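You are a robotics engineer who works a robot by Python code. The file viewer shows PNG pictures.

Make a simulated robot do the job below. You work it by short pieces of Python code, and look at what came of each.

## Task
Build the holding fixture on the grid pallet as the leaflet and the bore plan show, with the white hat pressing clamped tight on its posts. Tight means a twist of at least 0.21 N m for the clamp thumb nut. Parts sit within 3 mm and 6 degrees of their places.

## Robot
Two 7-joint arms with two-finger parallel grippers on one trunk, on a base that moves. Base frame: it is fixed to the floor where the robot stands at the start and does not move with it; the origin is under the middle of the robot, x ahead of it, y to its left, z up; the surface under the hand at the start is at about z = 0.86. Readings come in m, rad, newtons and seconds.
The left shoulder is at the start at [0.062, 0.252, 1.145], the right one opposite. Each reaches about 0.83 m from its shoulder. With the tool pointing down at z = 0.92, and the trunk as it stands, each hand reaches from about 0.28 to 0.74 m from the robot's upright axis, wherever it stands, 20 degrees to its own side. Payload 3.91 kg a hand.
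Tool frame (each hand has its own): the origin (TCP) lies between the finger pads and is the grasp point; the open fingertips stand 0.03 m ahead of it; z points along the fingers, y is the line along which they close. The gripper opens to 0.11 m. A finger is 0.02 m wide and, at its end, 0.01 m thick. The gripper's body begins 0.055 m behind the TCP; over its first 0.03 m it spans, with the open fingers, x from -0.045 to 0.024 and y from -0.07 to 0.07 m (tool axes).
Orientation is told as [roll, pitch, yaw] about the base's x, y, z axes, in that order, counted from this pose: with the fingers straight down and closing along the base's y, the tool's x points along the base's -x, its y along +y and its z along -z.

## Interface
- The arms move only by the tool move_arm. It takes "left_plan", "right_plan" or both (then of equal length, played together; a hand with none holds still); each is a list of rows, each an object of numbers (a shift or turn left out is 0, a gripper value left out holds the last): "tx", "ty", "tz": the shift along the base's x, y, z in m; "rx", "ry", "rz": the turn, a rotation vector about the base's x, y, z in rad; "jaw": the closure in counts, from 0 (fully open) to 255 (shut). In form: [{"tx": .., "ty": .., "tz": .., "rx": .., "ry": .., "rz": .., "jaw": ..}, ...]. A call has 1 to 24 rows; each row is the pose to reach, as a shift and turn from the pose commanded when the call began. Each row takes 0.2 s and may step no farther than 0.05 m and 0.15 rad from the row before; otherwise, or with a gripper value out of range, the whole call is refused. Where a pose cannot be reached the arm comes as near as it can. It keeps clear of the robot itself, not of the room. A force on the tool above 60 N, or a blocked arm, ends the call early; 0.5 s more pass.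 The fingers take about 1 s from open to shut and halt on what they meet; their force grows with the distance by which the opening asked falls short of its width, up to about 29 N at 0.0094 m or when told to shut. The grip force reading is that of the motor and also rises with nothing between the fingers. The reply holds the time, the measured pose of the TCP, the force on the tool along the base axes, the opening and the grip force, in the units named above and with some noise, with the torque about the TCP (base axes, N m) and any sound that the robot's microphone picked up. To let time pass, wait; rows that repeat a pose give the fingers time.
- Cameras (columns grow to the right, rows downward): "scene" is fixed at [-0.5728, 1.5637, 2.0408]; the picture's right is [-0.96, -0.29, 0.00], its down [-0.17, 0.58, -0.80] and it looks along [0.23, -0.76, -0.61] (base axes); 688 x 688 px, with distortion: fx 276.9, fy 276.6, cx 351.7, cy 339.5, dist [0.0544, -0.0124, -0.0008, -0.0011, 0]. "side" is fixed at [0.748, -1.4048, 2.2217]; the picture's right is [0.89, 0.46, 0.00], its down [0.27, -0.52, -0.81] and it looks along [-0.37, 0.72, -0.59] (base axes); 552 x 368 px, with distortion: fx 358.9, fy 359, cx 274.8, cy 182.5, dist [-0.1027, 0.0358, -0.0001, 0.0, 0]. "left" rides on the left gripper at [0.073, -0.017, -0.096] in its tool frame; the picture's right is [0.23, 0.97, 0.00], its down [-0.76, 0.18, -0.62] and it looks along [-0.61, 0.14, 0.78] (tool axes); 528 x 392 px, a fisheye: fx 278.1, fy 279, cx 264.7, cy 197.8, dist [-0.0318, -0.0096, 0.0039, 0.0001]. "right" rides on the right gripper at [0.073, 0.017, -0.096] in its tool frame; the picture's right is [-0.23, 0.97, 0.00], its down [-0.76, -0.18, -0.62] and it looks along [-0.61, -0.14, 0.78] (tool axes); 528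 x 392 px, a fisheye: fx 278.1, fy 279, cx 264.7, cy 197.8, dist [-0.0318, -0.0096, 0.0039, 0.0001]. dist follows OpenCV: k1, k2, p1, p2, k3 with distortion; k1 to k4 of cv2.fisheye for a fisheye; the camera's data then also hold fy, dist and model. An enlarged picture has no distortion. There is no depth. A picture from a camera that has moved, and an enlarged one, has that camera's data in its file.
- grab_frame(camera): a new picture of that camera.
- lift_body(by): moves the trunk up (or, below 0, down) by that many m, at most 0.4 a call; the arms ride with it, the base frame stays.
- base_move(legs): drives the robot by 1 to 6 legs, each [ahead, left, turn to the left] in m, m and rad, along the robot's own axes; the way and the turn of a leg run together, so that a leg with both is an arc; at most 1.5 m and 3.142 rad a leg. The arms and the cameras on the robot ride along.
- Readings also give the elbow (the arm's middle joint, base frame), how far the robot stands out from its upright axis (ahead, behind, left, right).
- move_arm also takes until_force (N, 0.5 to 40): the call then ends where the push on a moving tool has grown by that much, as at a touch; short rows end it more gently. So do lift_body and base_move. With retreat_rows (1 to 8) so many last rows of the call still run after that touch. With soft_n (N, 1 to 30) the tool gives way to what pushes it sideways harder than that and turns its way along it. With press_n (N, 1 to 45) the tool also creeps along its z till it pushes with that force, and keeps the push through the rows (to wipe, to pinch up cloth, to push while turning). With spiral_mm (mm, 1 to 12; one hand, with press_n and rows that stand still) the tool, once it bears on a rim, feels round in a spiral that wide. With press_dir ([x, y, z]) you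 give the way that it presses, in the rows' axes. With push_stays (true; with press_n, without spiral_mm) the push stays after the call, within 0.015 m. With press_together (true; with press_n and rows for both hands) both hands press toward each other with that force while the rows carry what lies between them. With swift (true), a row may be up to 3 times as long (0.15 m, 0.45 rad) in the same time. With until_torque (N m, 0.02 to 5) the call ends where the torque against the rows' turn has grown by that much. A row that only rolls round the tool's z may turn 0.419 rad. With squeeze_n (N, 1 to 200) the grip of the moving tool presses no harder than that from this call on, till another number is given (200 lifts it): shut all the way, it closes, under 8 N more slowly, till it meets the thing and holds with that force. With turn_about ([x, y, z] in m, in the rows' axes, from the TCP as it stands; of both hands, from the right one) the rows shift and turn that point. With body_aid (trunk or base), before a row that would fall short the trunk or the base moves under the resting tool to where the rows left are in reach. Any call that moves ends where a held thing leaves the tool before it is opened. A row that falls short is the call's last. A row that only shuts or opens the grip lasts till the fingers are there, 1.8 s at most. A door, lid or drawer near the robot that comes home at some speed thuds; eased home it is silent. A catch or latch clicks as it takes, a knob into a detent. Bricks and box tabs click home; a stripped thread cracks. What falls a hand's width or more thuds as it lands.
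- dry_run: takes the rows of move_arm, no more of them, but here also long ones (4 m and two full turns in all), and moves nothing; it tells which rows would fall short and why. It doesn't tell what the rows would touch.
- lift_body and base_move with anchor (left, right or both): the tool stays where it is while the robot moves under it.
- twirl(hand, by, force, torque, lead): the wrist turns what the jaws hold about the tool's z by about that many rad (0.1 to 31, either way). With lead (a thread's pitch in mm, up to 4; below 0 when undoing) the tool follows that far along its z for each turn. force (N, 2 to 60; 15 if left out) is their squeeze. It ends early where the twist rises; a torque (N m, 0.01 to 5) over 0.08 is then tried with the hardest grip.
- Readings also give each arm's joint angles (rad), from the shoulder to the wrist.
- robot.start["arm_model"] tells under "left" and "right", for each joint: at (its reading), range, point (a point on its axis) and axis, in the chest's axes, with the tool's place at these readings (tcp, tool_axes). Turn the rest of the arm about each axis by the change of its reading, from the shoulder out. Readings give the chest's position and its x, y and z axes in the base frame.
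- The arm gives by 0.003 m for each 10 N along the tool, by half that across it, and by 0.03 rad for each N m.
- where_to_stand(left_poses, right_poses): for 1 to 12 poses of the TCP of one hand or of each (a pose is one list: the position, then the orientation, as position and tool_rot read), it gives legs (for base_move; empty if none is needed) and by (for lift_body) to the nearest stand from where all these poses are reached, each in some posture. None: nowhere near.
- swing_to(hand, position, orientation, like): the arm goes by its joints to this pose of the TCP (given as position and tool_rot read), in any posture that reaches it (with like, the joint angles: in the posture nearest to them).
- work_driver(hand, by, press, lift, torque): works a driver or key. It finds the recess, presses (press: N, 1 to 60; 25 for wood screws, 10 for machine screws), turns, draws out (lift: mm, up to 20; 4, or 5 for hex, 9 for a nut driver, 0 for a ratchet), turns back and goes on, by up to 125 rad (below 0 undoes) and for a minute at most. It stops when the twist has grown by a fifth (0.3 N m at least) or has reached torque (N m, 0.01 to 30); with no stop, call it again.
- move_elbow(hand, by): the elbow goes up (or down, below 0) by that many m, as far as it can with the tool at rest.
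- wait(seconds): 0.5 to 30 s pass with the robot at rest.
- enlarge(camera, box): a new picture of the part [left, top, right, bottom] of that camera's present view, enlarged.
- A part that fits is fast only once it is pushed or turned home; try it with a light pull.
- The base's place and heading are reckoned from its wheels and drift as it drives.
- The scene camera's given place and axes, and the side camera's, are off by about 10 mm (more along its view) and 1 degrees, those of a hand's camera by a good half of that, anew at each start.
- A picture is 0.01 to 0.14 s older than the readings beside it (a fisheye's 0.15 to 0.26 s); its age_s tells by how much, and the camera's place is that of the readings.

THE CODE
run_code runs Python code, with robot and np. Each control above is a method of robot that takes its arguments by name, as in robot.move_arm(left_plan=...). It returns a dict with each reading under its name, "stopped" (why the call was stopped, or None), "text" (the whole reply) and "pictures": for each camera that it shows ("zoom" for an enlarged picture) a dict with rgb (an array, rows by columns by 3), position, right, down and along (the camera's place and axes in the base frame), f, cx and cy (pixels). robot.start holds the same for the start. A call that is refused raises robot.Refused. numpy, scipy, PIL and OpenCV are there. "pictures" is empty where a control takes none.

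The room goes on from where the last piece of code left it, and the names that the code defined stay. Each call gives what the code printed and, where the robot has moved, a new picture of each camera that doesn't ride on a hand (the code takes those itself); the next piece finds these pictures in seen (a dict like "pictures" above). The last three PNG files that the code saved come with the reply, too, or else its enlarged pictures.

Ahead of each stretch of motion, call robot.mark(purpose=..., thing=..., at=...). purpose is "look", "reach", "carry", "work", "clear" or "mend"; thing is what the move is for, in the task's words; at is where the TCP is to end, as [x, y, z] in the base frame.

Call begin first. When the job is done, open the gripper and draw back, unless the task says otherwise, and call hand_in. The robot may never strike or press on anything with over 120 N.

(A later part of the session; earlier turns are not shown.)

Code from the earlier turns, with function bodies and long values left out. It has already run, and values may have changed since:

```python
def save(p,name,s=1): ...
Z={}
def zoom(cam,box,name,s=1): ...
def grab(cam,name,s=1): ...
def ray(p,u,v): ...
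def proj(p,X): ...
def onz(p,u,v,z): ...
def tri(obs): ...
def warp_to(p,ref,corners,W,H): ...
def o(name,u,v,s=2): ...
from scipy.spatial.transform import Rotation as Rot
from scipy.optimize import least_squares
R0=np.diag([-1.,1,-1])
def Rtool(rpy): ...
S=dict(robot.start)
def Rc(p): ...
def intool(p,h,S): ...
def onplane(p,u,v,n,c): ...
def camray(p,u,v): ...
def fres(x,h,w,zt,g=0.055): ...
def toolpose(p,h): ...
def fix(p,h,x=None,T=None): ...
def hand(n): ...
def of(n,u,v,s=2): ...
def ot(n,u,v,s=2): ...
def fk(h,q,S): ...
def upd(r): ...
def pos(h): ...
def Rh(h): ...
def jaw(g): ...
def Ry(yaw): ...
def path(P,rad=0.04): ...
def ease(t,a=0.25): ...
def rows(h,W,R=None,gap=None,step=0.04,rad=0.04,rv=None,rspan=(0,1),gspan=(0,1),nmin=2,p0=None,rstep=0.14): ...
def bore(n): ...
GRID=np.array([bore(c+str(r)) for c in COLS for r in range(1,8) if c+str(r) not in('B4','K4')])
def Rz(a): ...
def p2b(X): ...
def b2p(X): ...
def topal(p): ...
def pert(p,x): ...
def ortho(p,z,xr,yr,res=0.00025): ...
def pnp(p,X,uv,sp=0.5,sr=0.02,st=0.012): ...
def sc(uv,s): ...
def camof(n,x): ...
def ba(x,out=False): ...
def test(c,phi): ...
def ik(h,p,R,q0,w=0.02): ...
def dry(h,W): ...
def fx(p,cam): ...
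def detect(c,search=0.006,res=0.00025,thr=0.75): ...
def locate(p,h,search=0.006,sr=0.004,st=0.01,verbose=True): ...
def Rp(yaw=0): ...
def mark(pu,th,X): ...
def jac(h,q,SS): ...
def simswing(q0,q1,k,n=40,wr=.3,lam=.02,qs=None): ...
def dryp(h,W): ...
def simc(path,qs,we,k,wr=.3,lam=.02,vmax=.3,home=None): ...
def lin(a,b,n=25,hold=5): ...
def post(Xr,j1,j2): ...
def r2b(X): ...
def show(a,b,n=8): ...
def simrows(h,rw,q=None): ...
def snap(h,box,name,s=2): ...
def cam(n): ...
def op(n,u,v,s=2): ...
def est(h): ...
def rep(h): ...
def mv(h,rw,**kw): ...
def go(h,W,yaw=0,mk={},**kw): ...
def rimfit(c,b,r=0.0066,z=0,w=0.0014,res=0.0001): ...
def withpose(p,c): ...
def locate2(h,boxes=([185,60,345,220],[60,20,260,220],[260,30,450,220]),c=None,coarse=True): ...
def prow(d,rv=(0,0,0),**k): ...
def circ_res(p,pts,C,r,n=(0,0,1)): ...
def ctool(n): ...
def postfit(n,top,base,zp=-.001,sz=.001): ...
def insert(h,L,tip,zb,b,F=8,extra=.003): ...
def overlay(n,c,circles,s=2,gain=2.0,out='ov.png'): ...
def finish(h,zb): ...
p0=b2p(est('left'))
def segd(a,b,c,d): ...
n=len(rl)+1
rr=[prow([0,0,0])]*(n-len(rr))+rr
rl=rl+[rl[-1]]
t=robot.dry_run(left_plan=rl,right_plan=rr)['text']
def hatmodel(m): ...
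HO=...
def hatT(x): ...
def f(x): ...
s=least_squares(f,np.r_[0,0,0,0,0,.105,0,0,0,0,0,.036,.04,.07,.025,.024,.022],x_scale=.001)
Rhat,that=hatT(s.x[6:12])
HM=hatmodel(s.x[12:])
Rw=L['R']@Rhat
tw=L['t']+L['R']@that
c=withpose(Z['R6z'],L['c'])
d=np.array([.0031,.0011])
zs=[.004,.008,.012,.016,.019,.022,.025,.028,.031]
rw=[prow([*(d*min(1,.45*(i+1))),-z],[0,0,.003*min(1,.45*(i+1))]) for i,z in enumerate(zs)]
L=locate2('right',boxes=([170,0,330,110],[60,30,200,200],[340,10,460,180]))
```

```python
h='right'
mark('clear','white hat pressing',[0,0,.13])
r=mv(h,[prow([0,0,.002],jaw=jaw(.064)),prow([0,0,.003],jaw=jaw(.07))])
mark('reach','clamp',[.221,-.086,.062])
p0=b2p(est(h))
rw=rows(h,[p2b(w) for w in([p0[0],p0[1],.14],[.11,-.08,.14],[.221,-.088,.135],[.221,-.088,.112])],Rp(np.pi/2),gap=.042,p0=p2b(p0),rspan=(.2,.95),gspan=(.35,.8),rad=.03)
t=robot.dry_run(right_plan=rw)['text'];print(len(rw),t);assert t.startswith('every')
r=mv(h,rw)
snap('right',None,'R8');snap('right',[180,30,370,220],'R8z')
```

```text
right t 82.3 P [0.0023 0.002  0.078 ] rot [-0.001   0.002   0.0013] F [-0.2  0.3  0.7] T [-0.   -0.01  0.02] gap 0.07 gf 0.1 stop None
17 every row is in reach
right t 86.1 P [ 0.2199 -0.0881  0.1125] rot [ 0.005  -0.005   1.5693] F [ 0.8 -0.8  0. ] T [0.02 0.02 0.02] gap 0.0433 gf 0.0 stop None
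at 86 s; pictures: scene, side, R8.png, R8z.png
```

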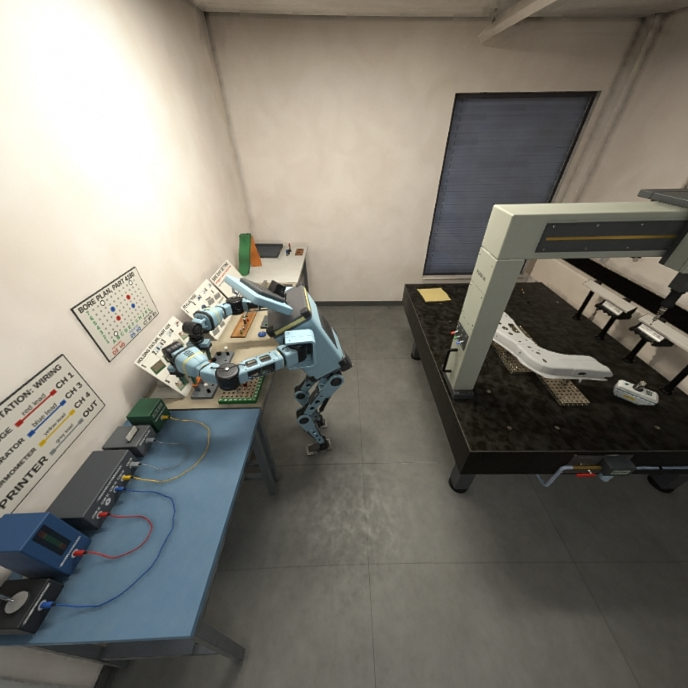

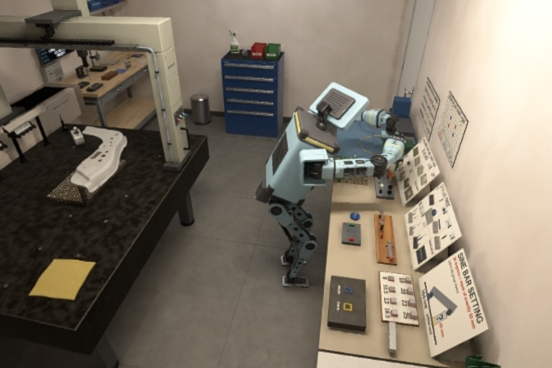

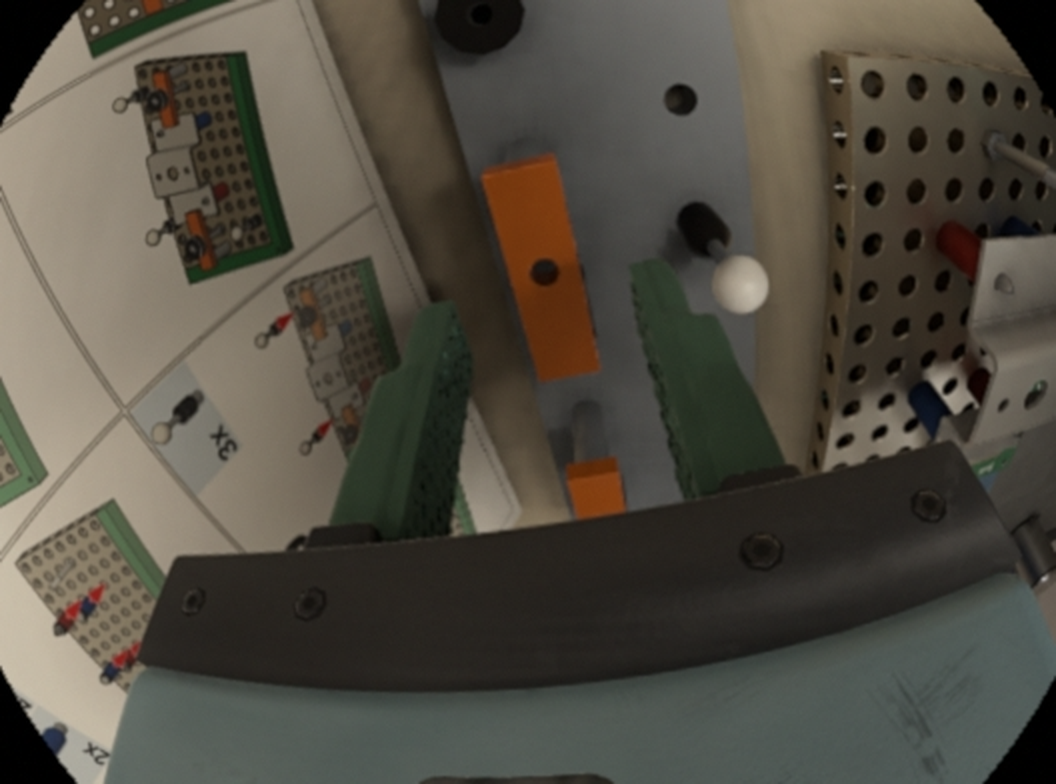

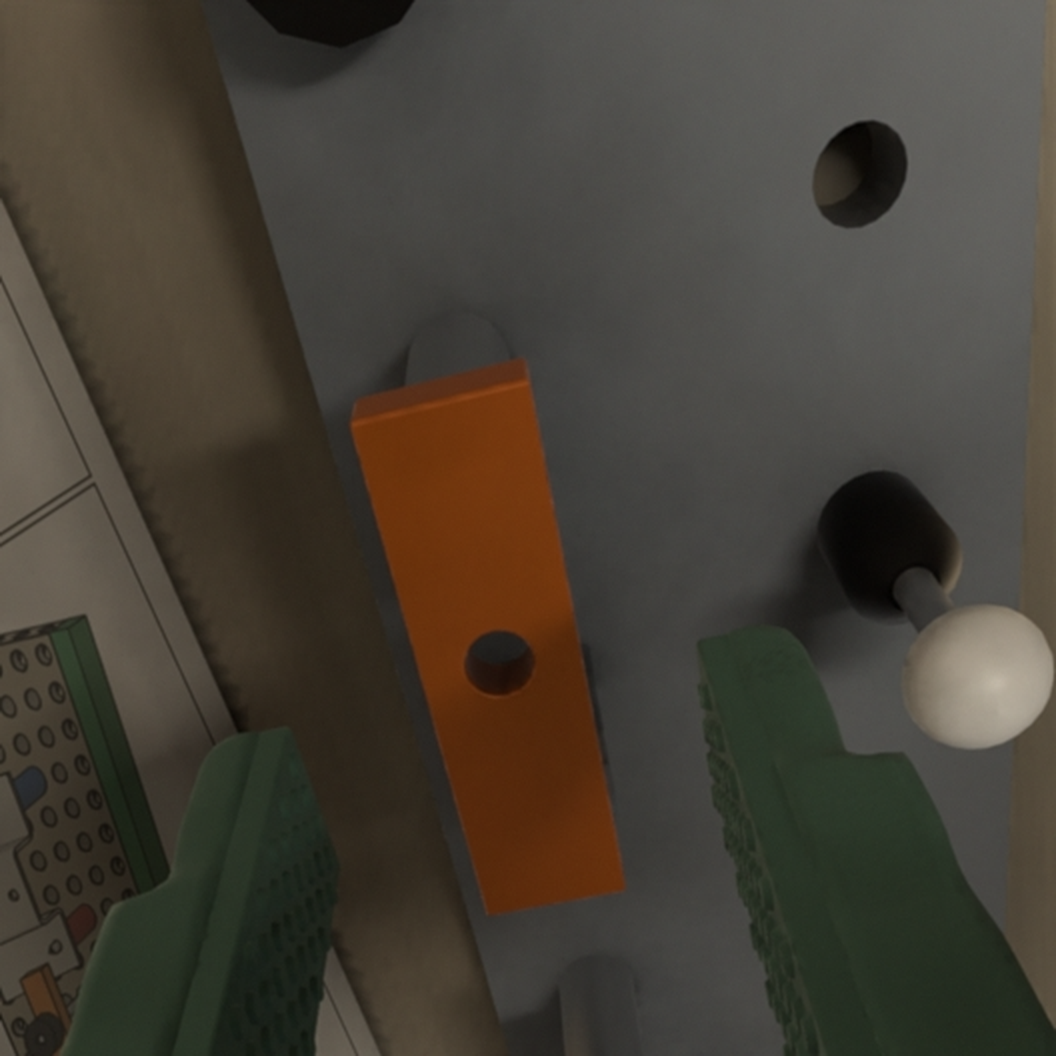

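```python
for z in(.048,.05):
    C=[onz(*op('R8z',*uv),z) for uv in((351,423),(529,377),(489,914),(626,888),(499.5,663),(464,665),(535,661))]
    print(np.array(C),np.linalg.norm(C[0]-C[1]),np.linalg.norm(C[2]-C[3]),np.linalg.norm(C[0]-C[2]))
print(tri([op('R8z',978,676),(cam('L3'),*sc((351,245),2))]))
print(tri([op('R8z',499.5,663),(cam('L3'),*sc((307,391),2))]))
print(tri([op('R8',481,15),op('L10z',430,870)]))
def sph(n,pts,s=2):
    c=cam(n);D=np.array([ray(c,*sc(uv,s))[0] for uv in pts]);a=np.linalg.lstsq(D,np.ones(len(D)),rcond=None)[0];ca=1/np.linalg.norm(a);return c['position'],a*ca,np.sqrt(1-ca*ca)
o_,d_,s_=sph('R8z',[(902,680),(983,604),(1053,672),(974,749)]);print(o_+d_*.01/s_)
print(np.linalg.norm(onz(*op('R8z',818,535),-.003)-onz(*op('R8z',938,515),-.003)))
```

```text
[[ 0.2322 -0.1176  0.048 ]
 [ 0.2105 -0.1177  0.048 ]
 [ 0.2324 -0.0417  0.048 ]
 [ 0.2108 -0.0418  0.048 ]
 [ 0.2217 -0.083   0.048 ]
 [ 0.2264 -0.0838  0.048 ]
 [ 0.2169 -0.0822  0.048 ]] 0.02172733415843005 0.02160533349140851 0.07583934588651778
[[ 0.2319 -0.1181  0.05  ]
 [ 0.2105 -0.1182  0.05  ]
 [ 0.2321 -0.0432  0.05  ]
 [ 0.2108 -0.0432  0.05  ]
 [ 0.2215 -0.084   0.05  ]
 [ 0.2262 -0.0848  0.05  ]
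 [ 0.2168 -0.0832  0.05  ]] 0.021448860417870707 0.02132842340250787 0.07486733219277153
(array([ 0.1601, -0.0697,  0.0533]), [array([ 1.5, -1.9]), array([0.6, 0.8])])
(array([ 0.221 , -0.0847,  0.0502]), [array([ 1.3, -2.3]), array([0.5, 0.8])])
(array([ 0.2238, -0.1691,  0.0119]), [array([-2.2, -4. ]), array([11.7, -0.2])])
[ 0.1568 -0.0617  0.041 ]
0.019598686435915058
at 86 s; pictures: none, as the robot has not moved
```

```python
r=go(h,[[.2216,-.0865,.061]],yaw=np.pi/2,step=.02)
r=mv(h,[dict(jaw=255)])
assert .019<S['right_finger_gap']<.023
snap('right',[185,70,375,260],'R9z',1.5)
mark('carry','clamp',[0,-.103,.065])
p0=b2p(est(h))
r=go(h,[[p0[0],p0[1],.15],[0,-.103,.15],[0,-.103,.106]],yaw=np.pi/2,rad=.03,step=.04)
L=locate2('right',boxes=([170,60,330,220],[80,100,230,280],[320,60,460,230]))
snap('right',None,'R10');snap('right',[185,70,375,260],'R10z')
```

```text
right t 87.3 P [ 0.2212 -0.0874  0.0612] rot [-0.005   0.      1.5753] F [ 0.3 -0.3  0.4] T [ 0.    0.   -0.02] gap 0.0433 gf 0.1 stop None
right t 88.1 P [ 0.222  -0.0874  0.0626] rot [-0.005   0.      1.5753] F [ 0.2  0.1 -0.5] T [-0.02 -0.03  0.  ] gap 0.0215 gf 28.9 stop None
right t 90.9 P [-0.002  -0.1027  0.1063] rot [0.002  0.     1.5733] F [ 0.1 -0.  -0.9] T [-0.02 -0.01 -0.01] gap 0.0215 gf 28.8 stop None
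rims 23 med err mm 0.026332454197815217 
  vis [-0.0009 -0.1045  0.1082] [0.0016 0.0018 1.5737] 
  est [-0.0011 -0.1024  0.1052] [0.0016 0.0005 1.572 ]
at 91 s; pictures: scene, side, R9z.png, R10.png, R10z.png
```

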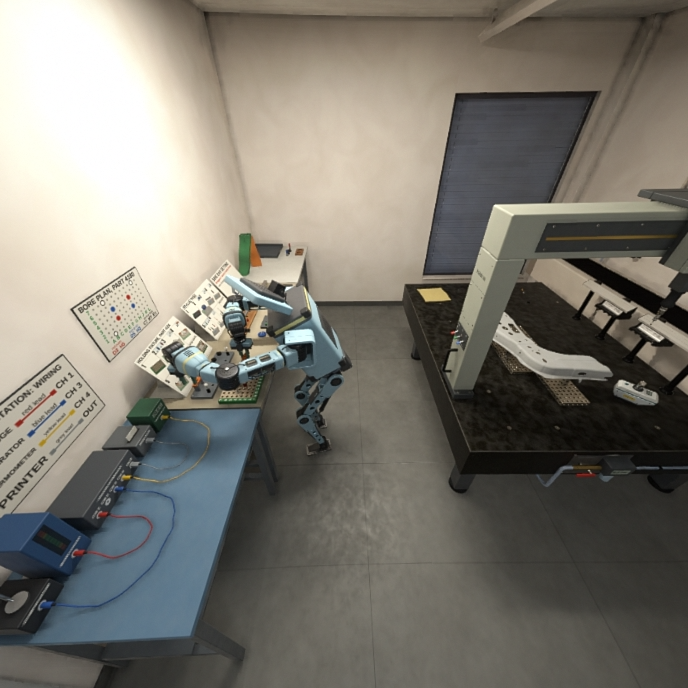

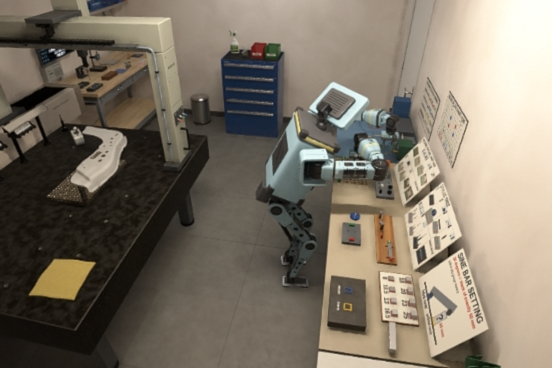

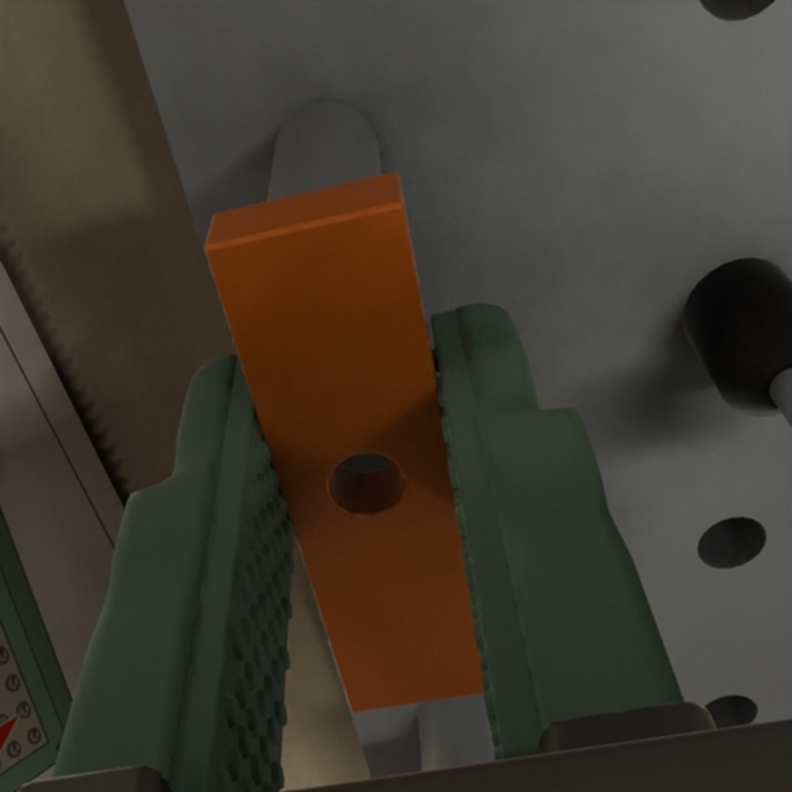

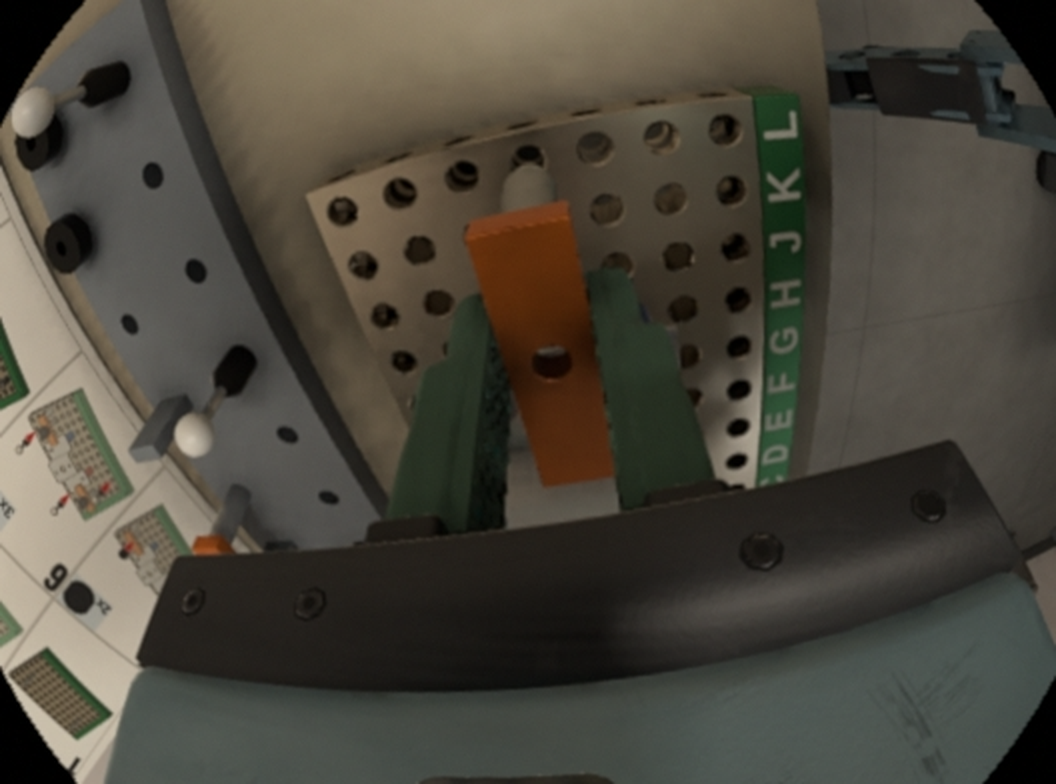

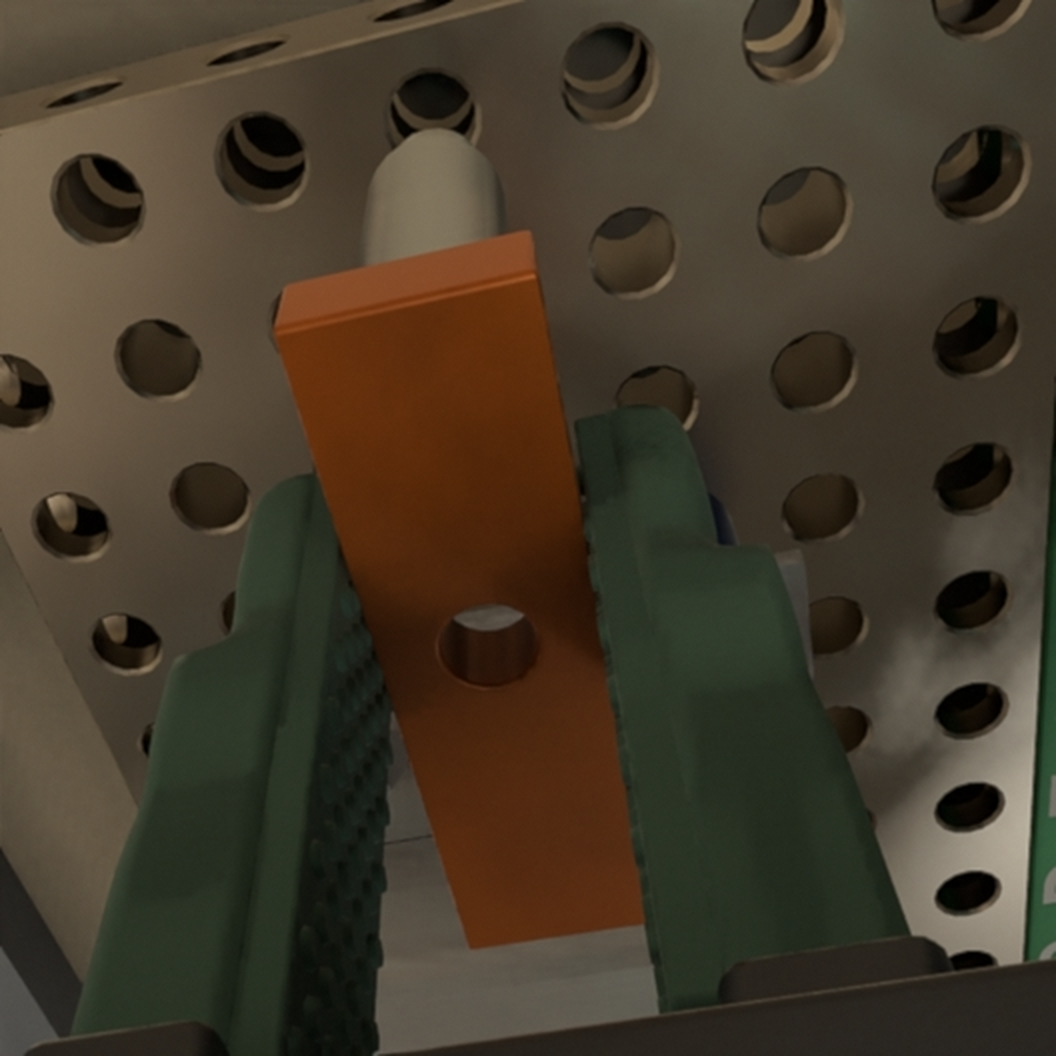

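```python
upd(robot.wait(seconds=.5))
RB=([170,60,330,220],[80,100,230,280],[320,60,460,230])
L=locate2('right',boxes=RB)
def strapfit(n,hole,edges,z0=.0135):
    p=ctool(n)
    def f(x):
        R=Rot.from_rotvec(x[3:6]).as_matrix();t=x[:3];nn=R[:,2];r=[]
        loc=lambda uv:R.T@(onplane(p,*sc(uv,2),nn,nn@t)-t)
        for uv in hole: r.append(np.linalg.norm(loc(uv))-x[6])
        for k,uv in edges:
            q=loc(uv);r.append({'m':q[1]+.0109,'p':q[1]-.0109,'h':q[0]-x[7],'n':q[0]-(x[7]-.0757)}[k])
        return np.r_[np.array(r)/.0001,x[3:5]/.005,(x[2]-z0)/.002]
    s=least_squares(f,[0,0,z0,0,0,0,.0048,.034],x_scale=.001);print('strap',s.x,s.fun.round(1));return Rot.from_rotvec(s.x[3:6]).as_matrix(),s.x[:3]
Rs,ts=strapfit('R10z',[(439,648),(539,643),(487,604),(491,686)],[('m',(281,350)),('m',(312,458)),('m',(405,745)),('m',(468,940)),('p',(542,295)),('p',(570,432)),('h',(300,326)),('h',(520,278)),('n',(490,946)),('n',(630,925))])
c=withpose(Z['R10z'],L['c'])
W=lambda q:L['t']+L['R']@(ts+Rs@np.array(q))
print('hole bottom',W([0,0,.01]),'spigot',W([.025,0,.063]))
overlay('R10z',c,[(W([0,0,0]),.0048,'lime'),(W([.025,0,.053]),.008,'red'),(W([.025,0,.063]),.0058,'yellow'),(bore('L4'),.0069,'lime')])
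cs_=fx(seen['scene'],'scene');u,v=proj(cs_,bore('K4')+[0,0,.05])[0];zoom('scene',[u-15,v-15,u+15,v+15],'sv',1)
```

```text
rims 25 med err mm 0.03823898867571715 
  vis [-0.0009 -0.1045  0.1044] [0.0021 0.0017 1.5744] 
  est [-0.001  -0.1025  0.1053] [0.0015 0.0003 1.5722]
strap [-0.0032 -0.0001  0.0129 -0.0018  0.0011  0.0036  0.0048  0.0343] [ 1.3 -1.5 -0.1  0.3  1.4 -1.3  0.1  1.2 -0.4  1.7  0.6 -0.5  0.  -0.1 -0.4  0.2 -0.3]
hole bottom [-0.0009 -0.1013  0.0815] spigot [-0.0011 -0.1265  0.0286]
at 91 s; pictures: scene, side, ov.png, sv.png
```

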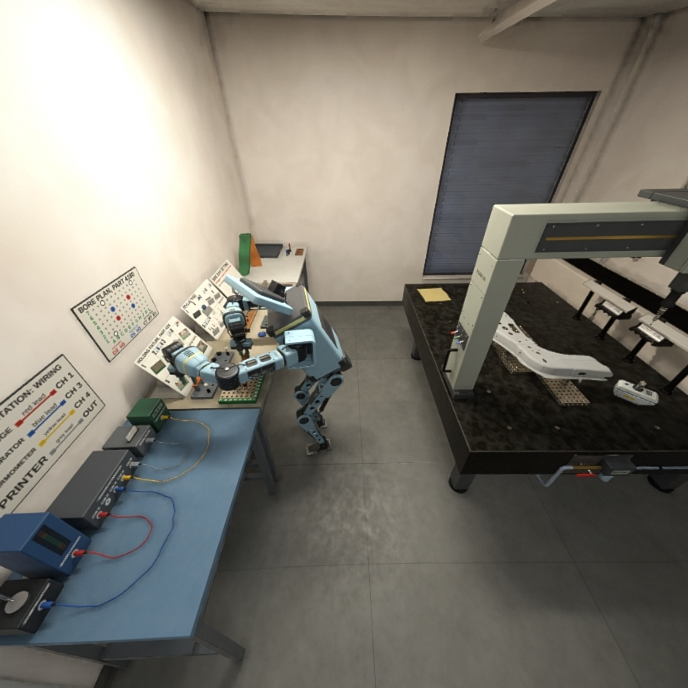

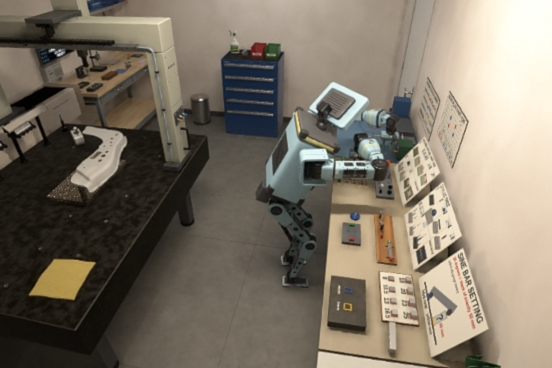

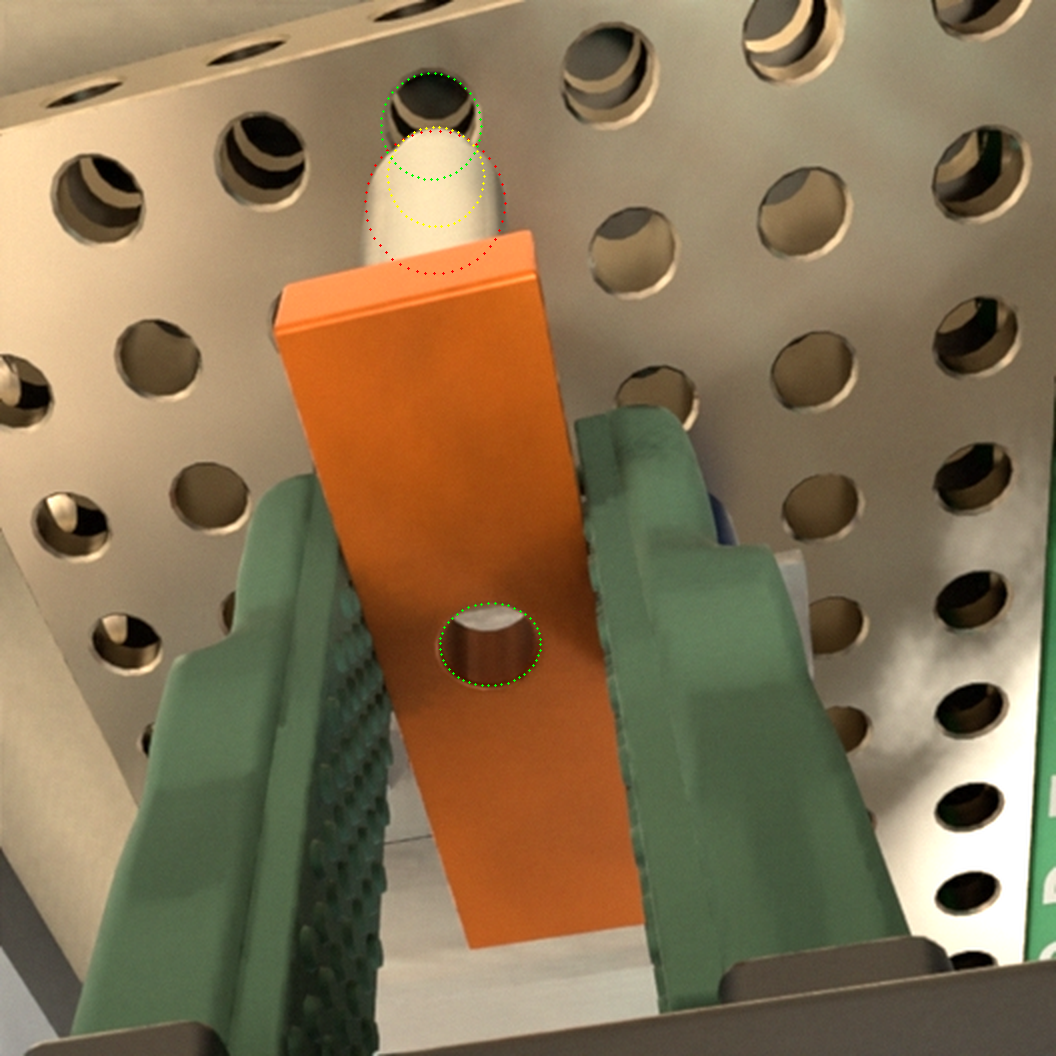

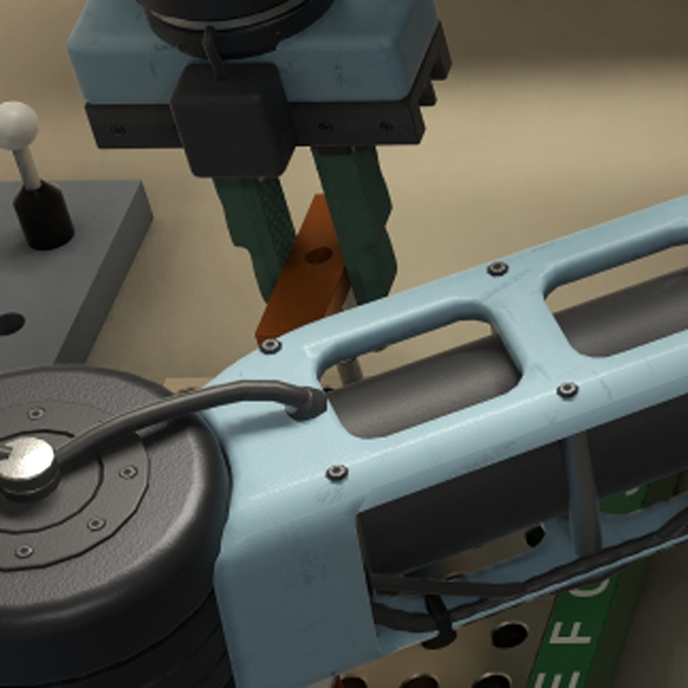

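```python
def lower(h,d,dz,F=8,stp=.0042):
    n=int(np.ceil(dz/stp))
    return mv(h,[prow([d[0]*min(1,.6*i),d[1]*min(1,.6*i),-dz*i/n]) for i in range(1,n+1)],until_force=F)
r=lower(h,[.001,.0014],.0405)
L=locate2('right',boxes=RB);print('hole top',W([0,0,0]),'spigot',W([.025,0,.063]))
snap('right',[185,70,375,260],'R11z')
```

```text
right t 93.6 P [ 0.0005 -0.1011  0.0671] rot [0.     0.     1.5733] F [-0.6  0.5  5.2] T [-0.1   0.    0.04] gap 0.0215 gf 28.9 stop None
rims 25 med err mm 0.02324199686948303 
  vis [ 0.0002 -0.1033  0.0703] [0.0008 0.0014 1.5741] 
  est [ 0.0003 -0.1015  0.0667] [ 0.0002 -0.0004  1.5722]
hole top [ 0.0003 -0.1002  0.0574] spigot [ 0.0001 -0.1254 -0.0055]
at 94 s; pictures: scene, side, R11z.png
```

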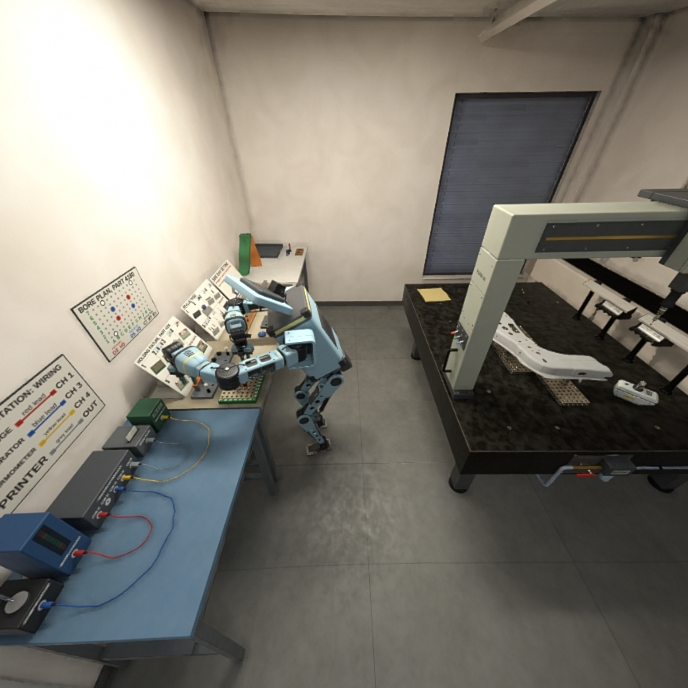

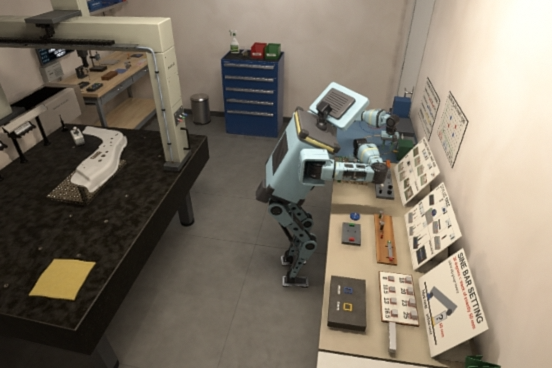

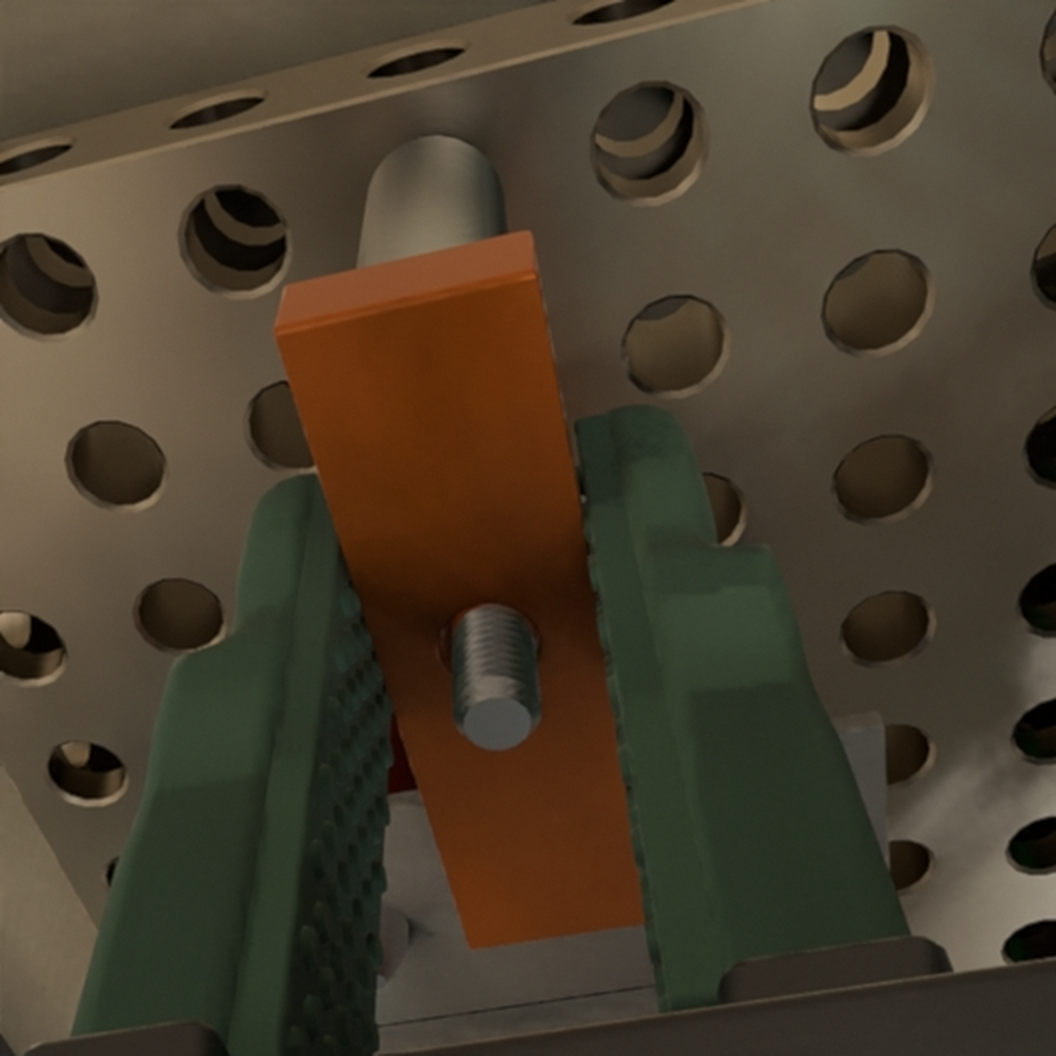

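```python
mark('clear','clamp',[0,-.103,.13])
r=mv('right',[dict(jaw=jaw(.044))])
L=locate2('right',boxes=RB);print('hole top',W([0,0,0]));assert abs(W([0,0,0])[2]-.053)<.0025
p0=b2p(est('right'))
rr=rows('right',[p2b(w) for w in([p0[0],p0[1],.135],[.215,-.226,.135],[.215,-.226,.085])],Rp(0),p0=p2b(p0),rspan=(.2,.95),rad=.03)
rl=rows('left',[p2b(w) for w in([.2215,.043,.135],[.2215,.043,.11])],Rp(np.pi/2),p0=est('left'),rad=.03,nmin=7)
rl=[prow([0,0,0])]*(len(rr)-len(rl)-2)+rl+[rl[-1]]*2
t=robot.dry_run(left_plan=rl,right_plan=rr)['text'];print(len(rr),t);assert t.startswith('every')
mark('reach','clamp',[.2215,.043,.062])
r=upd(robot.move_arm(left_plan=rl,right_plan=rr));rep('left');rep('right')
snap('left',[170,30,360,220],'L19z');snap('left',None,'L19');snap('right',[210,60,340,190],'R12z')
```

```text
right t 95.0 P [ 0.0005 -0.1012  0.0671] rot [ 0.     -0.001   1.5753] F [-0.  -0.1  1. ] T [-0.02 -0.   -0.02] gap 0.0437 gf 0.2 stop None
rims 18 med err mm 0.028774216496996186 
  vis [ 0.0002 -0.1034  0.0665] [0.0016 0.0005 1.5744] 
  est [ 0.0003 -0.1016  0.0667] [ 0.0004 -0.0009  1.5734]
hole top [ 0.0002 -0.1002  0.0536]
18 every row is in reach
left t 98.9 P [0.2218 0.0444 0.1105] rot [-0.003   0.002   1.5693] F [-0.2 -0.2 -0.3] T [-0.05  0.01 -0.05] gap 0.0418 gf 0.1 stop None
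right t 98.9 P [ 0.2155 -0.2258  0.0839] rot [ 0.001   0.005  -0.0077] F [0.  0.1 0.6] T [0.   0.   0.02] gap 0.0437 gf 0.0 stop None
at 99 s; pictures: scene, side, L19z.png, L19.png, R12z.png
```

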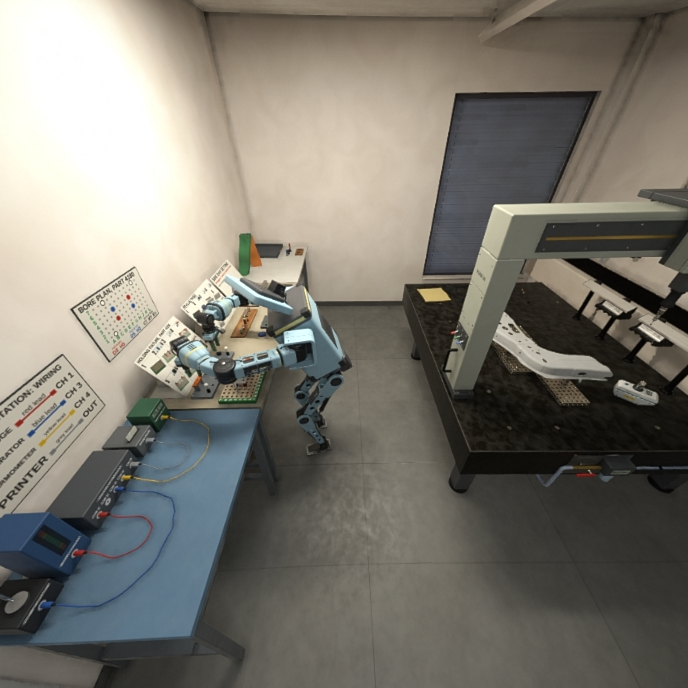

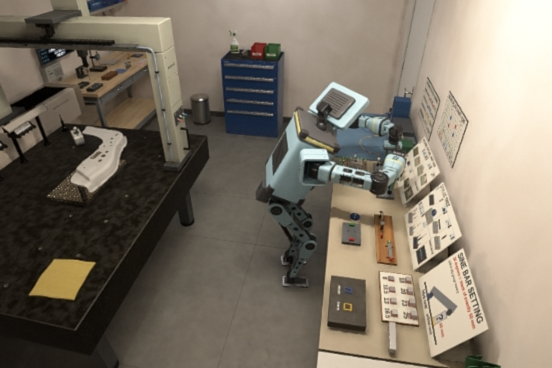

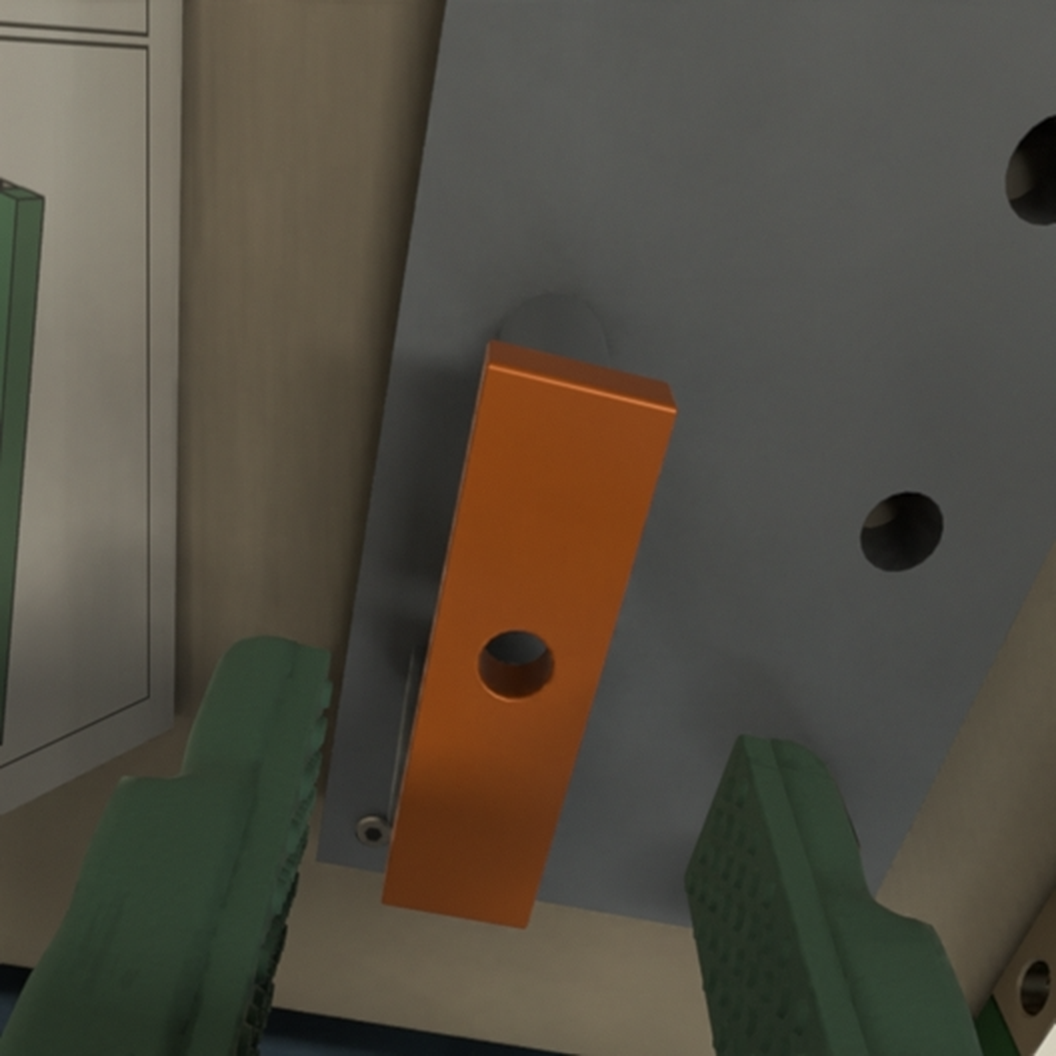

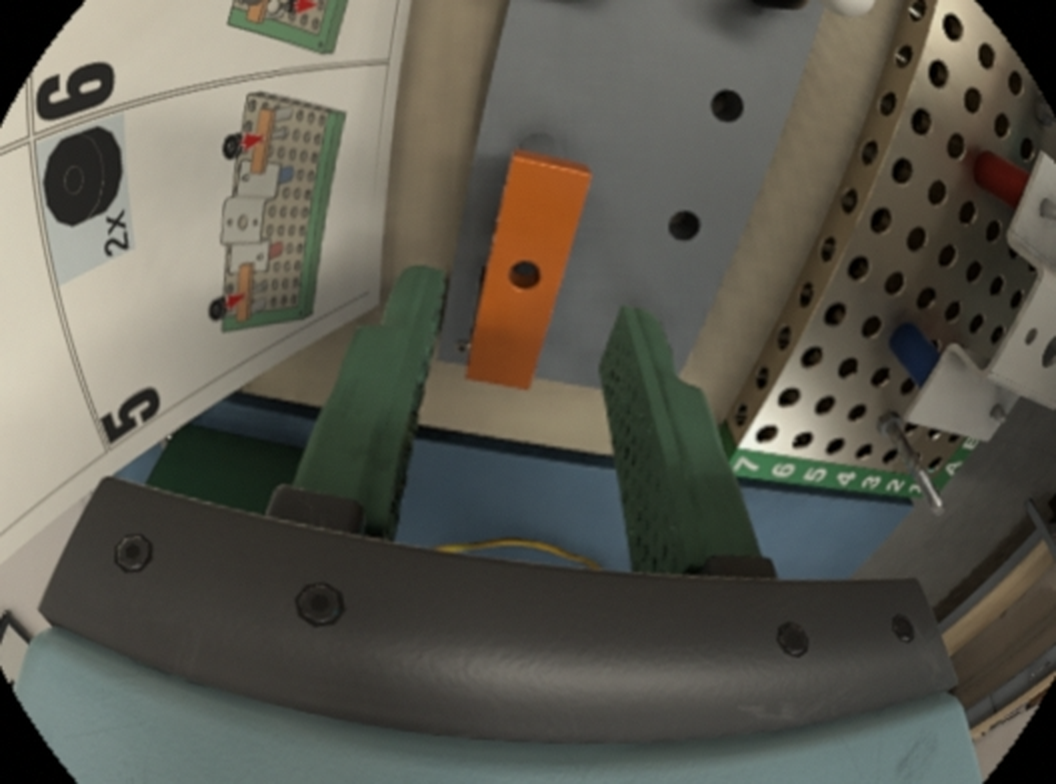

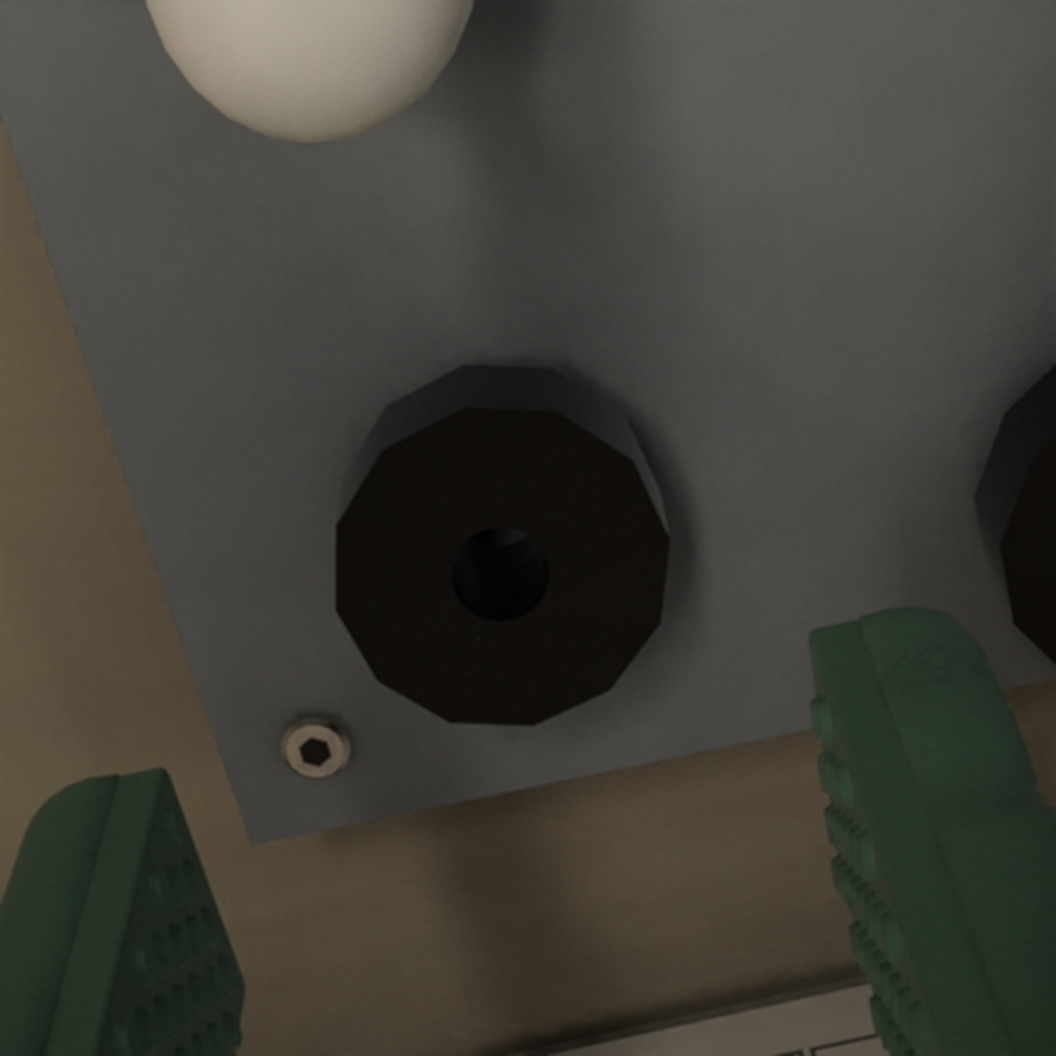

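```python
h='left'
C=[onz(*op('L19z',*uv),.0485) for uv in((487,364),(677,410),(383,903),(527,929),(516,666))];print(np.array(C),np.linalg.norm(C[0]-C[2]))
X=C[4]
r=go(h,[[X[0],X[1]-.003,.0615]],yaw=np.pi/2,step=.02)
r=mv(h,[dict(jaw=255)])
assert .019<S['left_finger_gap']<.023
mark('carry','clamp',[0,.103,.066])
p0=b2p(est(h))
r=go(h,[[p0[0],p0[1],.145]],yaw=np.pi/2-.25,step=.025,rspan=(.5,1))
rv=Rot.from_matrix(Rp(-np.pi/2)@Rh(h).T).as_rotvec();print(rv);assert rv[2]<0
rw=rows(h,[p2b(w) for w in([.18,.055,.153],[0,.103,.15],[0,.103,.125])],rv=rv,p0=est(h),rad=.025,rstep=.148,rspan=(0,.93));print(len(rw))
t=robot.dry_run(left_plan=rw)['text'];assert t.startswith('every'),t
r=mv(h,rw)
r=go(h,[[0,.103,.103]],yaw=-np.pi/2,step=.012)
upd(robot.wait(seconds=.5))
LB=([198,60,358,220],[298,100,448,280],[68,60,208,230])
L=locate2(h,boxes=LB)
snap('left',[165,70,355,260],'L20z');snap('left',None,'L20')
```

```text
[[0.2323 0.0121 0.0485]
 [0.2105 0.012  0.0485]
 [0.232  0.0883 0.0485]
 [0.2102 0.0884 0.0485]
 [0.2213 0.0468 0.0485]] 0.07624812138353798
left t 100.2 P [0.2221 0.0454 0.0624] rot [-0.003   0.002   1.5693] F [-0.2  0.7  0.1] T [-0.   -0.01  0.  ] gap 0.0418 gf 0.0 stop None
left t 100.7 P [0.2221 0.0455 0.0623] rot [ 0.003  -0.002   1.5693] F [-0.3 -0.2  0.1] T [ 0.02 -0.01 -0.04] gap 0.0216 gf 29.3 stop None
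left t 102.1 P [0.222  0.0434 0.1446] rot [ 0.001  -0.002   1.3263] F [-0.7 -0.7 -0.4] T [-0.02 -0.02 -0.02] gap 0.0217 gf 29.2 stop None
[-0.0019  0.0026 -2.8971]
24
left t 107.1 P [-0.0002  0.1034  0.1264] rot [-0.002   0.     -1.5727] F [-1.3  0.3 -0.7] T [-0.01  0.02  0.03] gap 0.0217 gf 29.0 stop None
left t 107.9 P [0.0012 0.1031 0.1027] rot [-0.002   0.     -1.5707] F [ 0.3 -0.3 -1.9] T [0.02 0.02 0.01] gap 0.0217 gf 28.9 stop None
rims 25 med err mm 0.031208487393019624 
  vis [0.0008 0.1043 0.1013] [ 0.0001 -0.0003 -1.5712] 
  est [0.0003 0.103  0.1027] [-0.0024  0.0001 -1.571 ]
at 108 s; pictures: scene, side, L20z.png, L20.png
```

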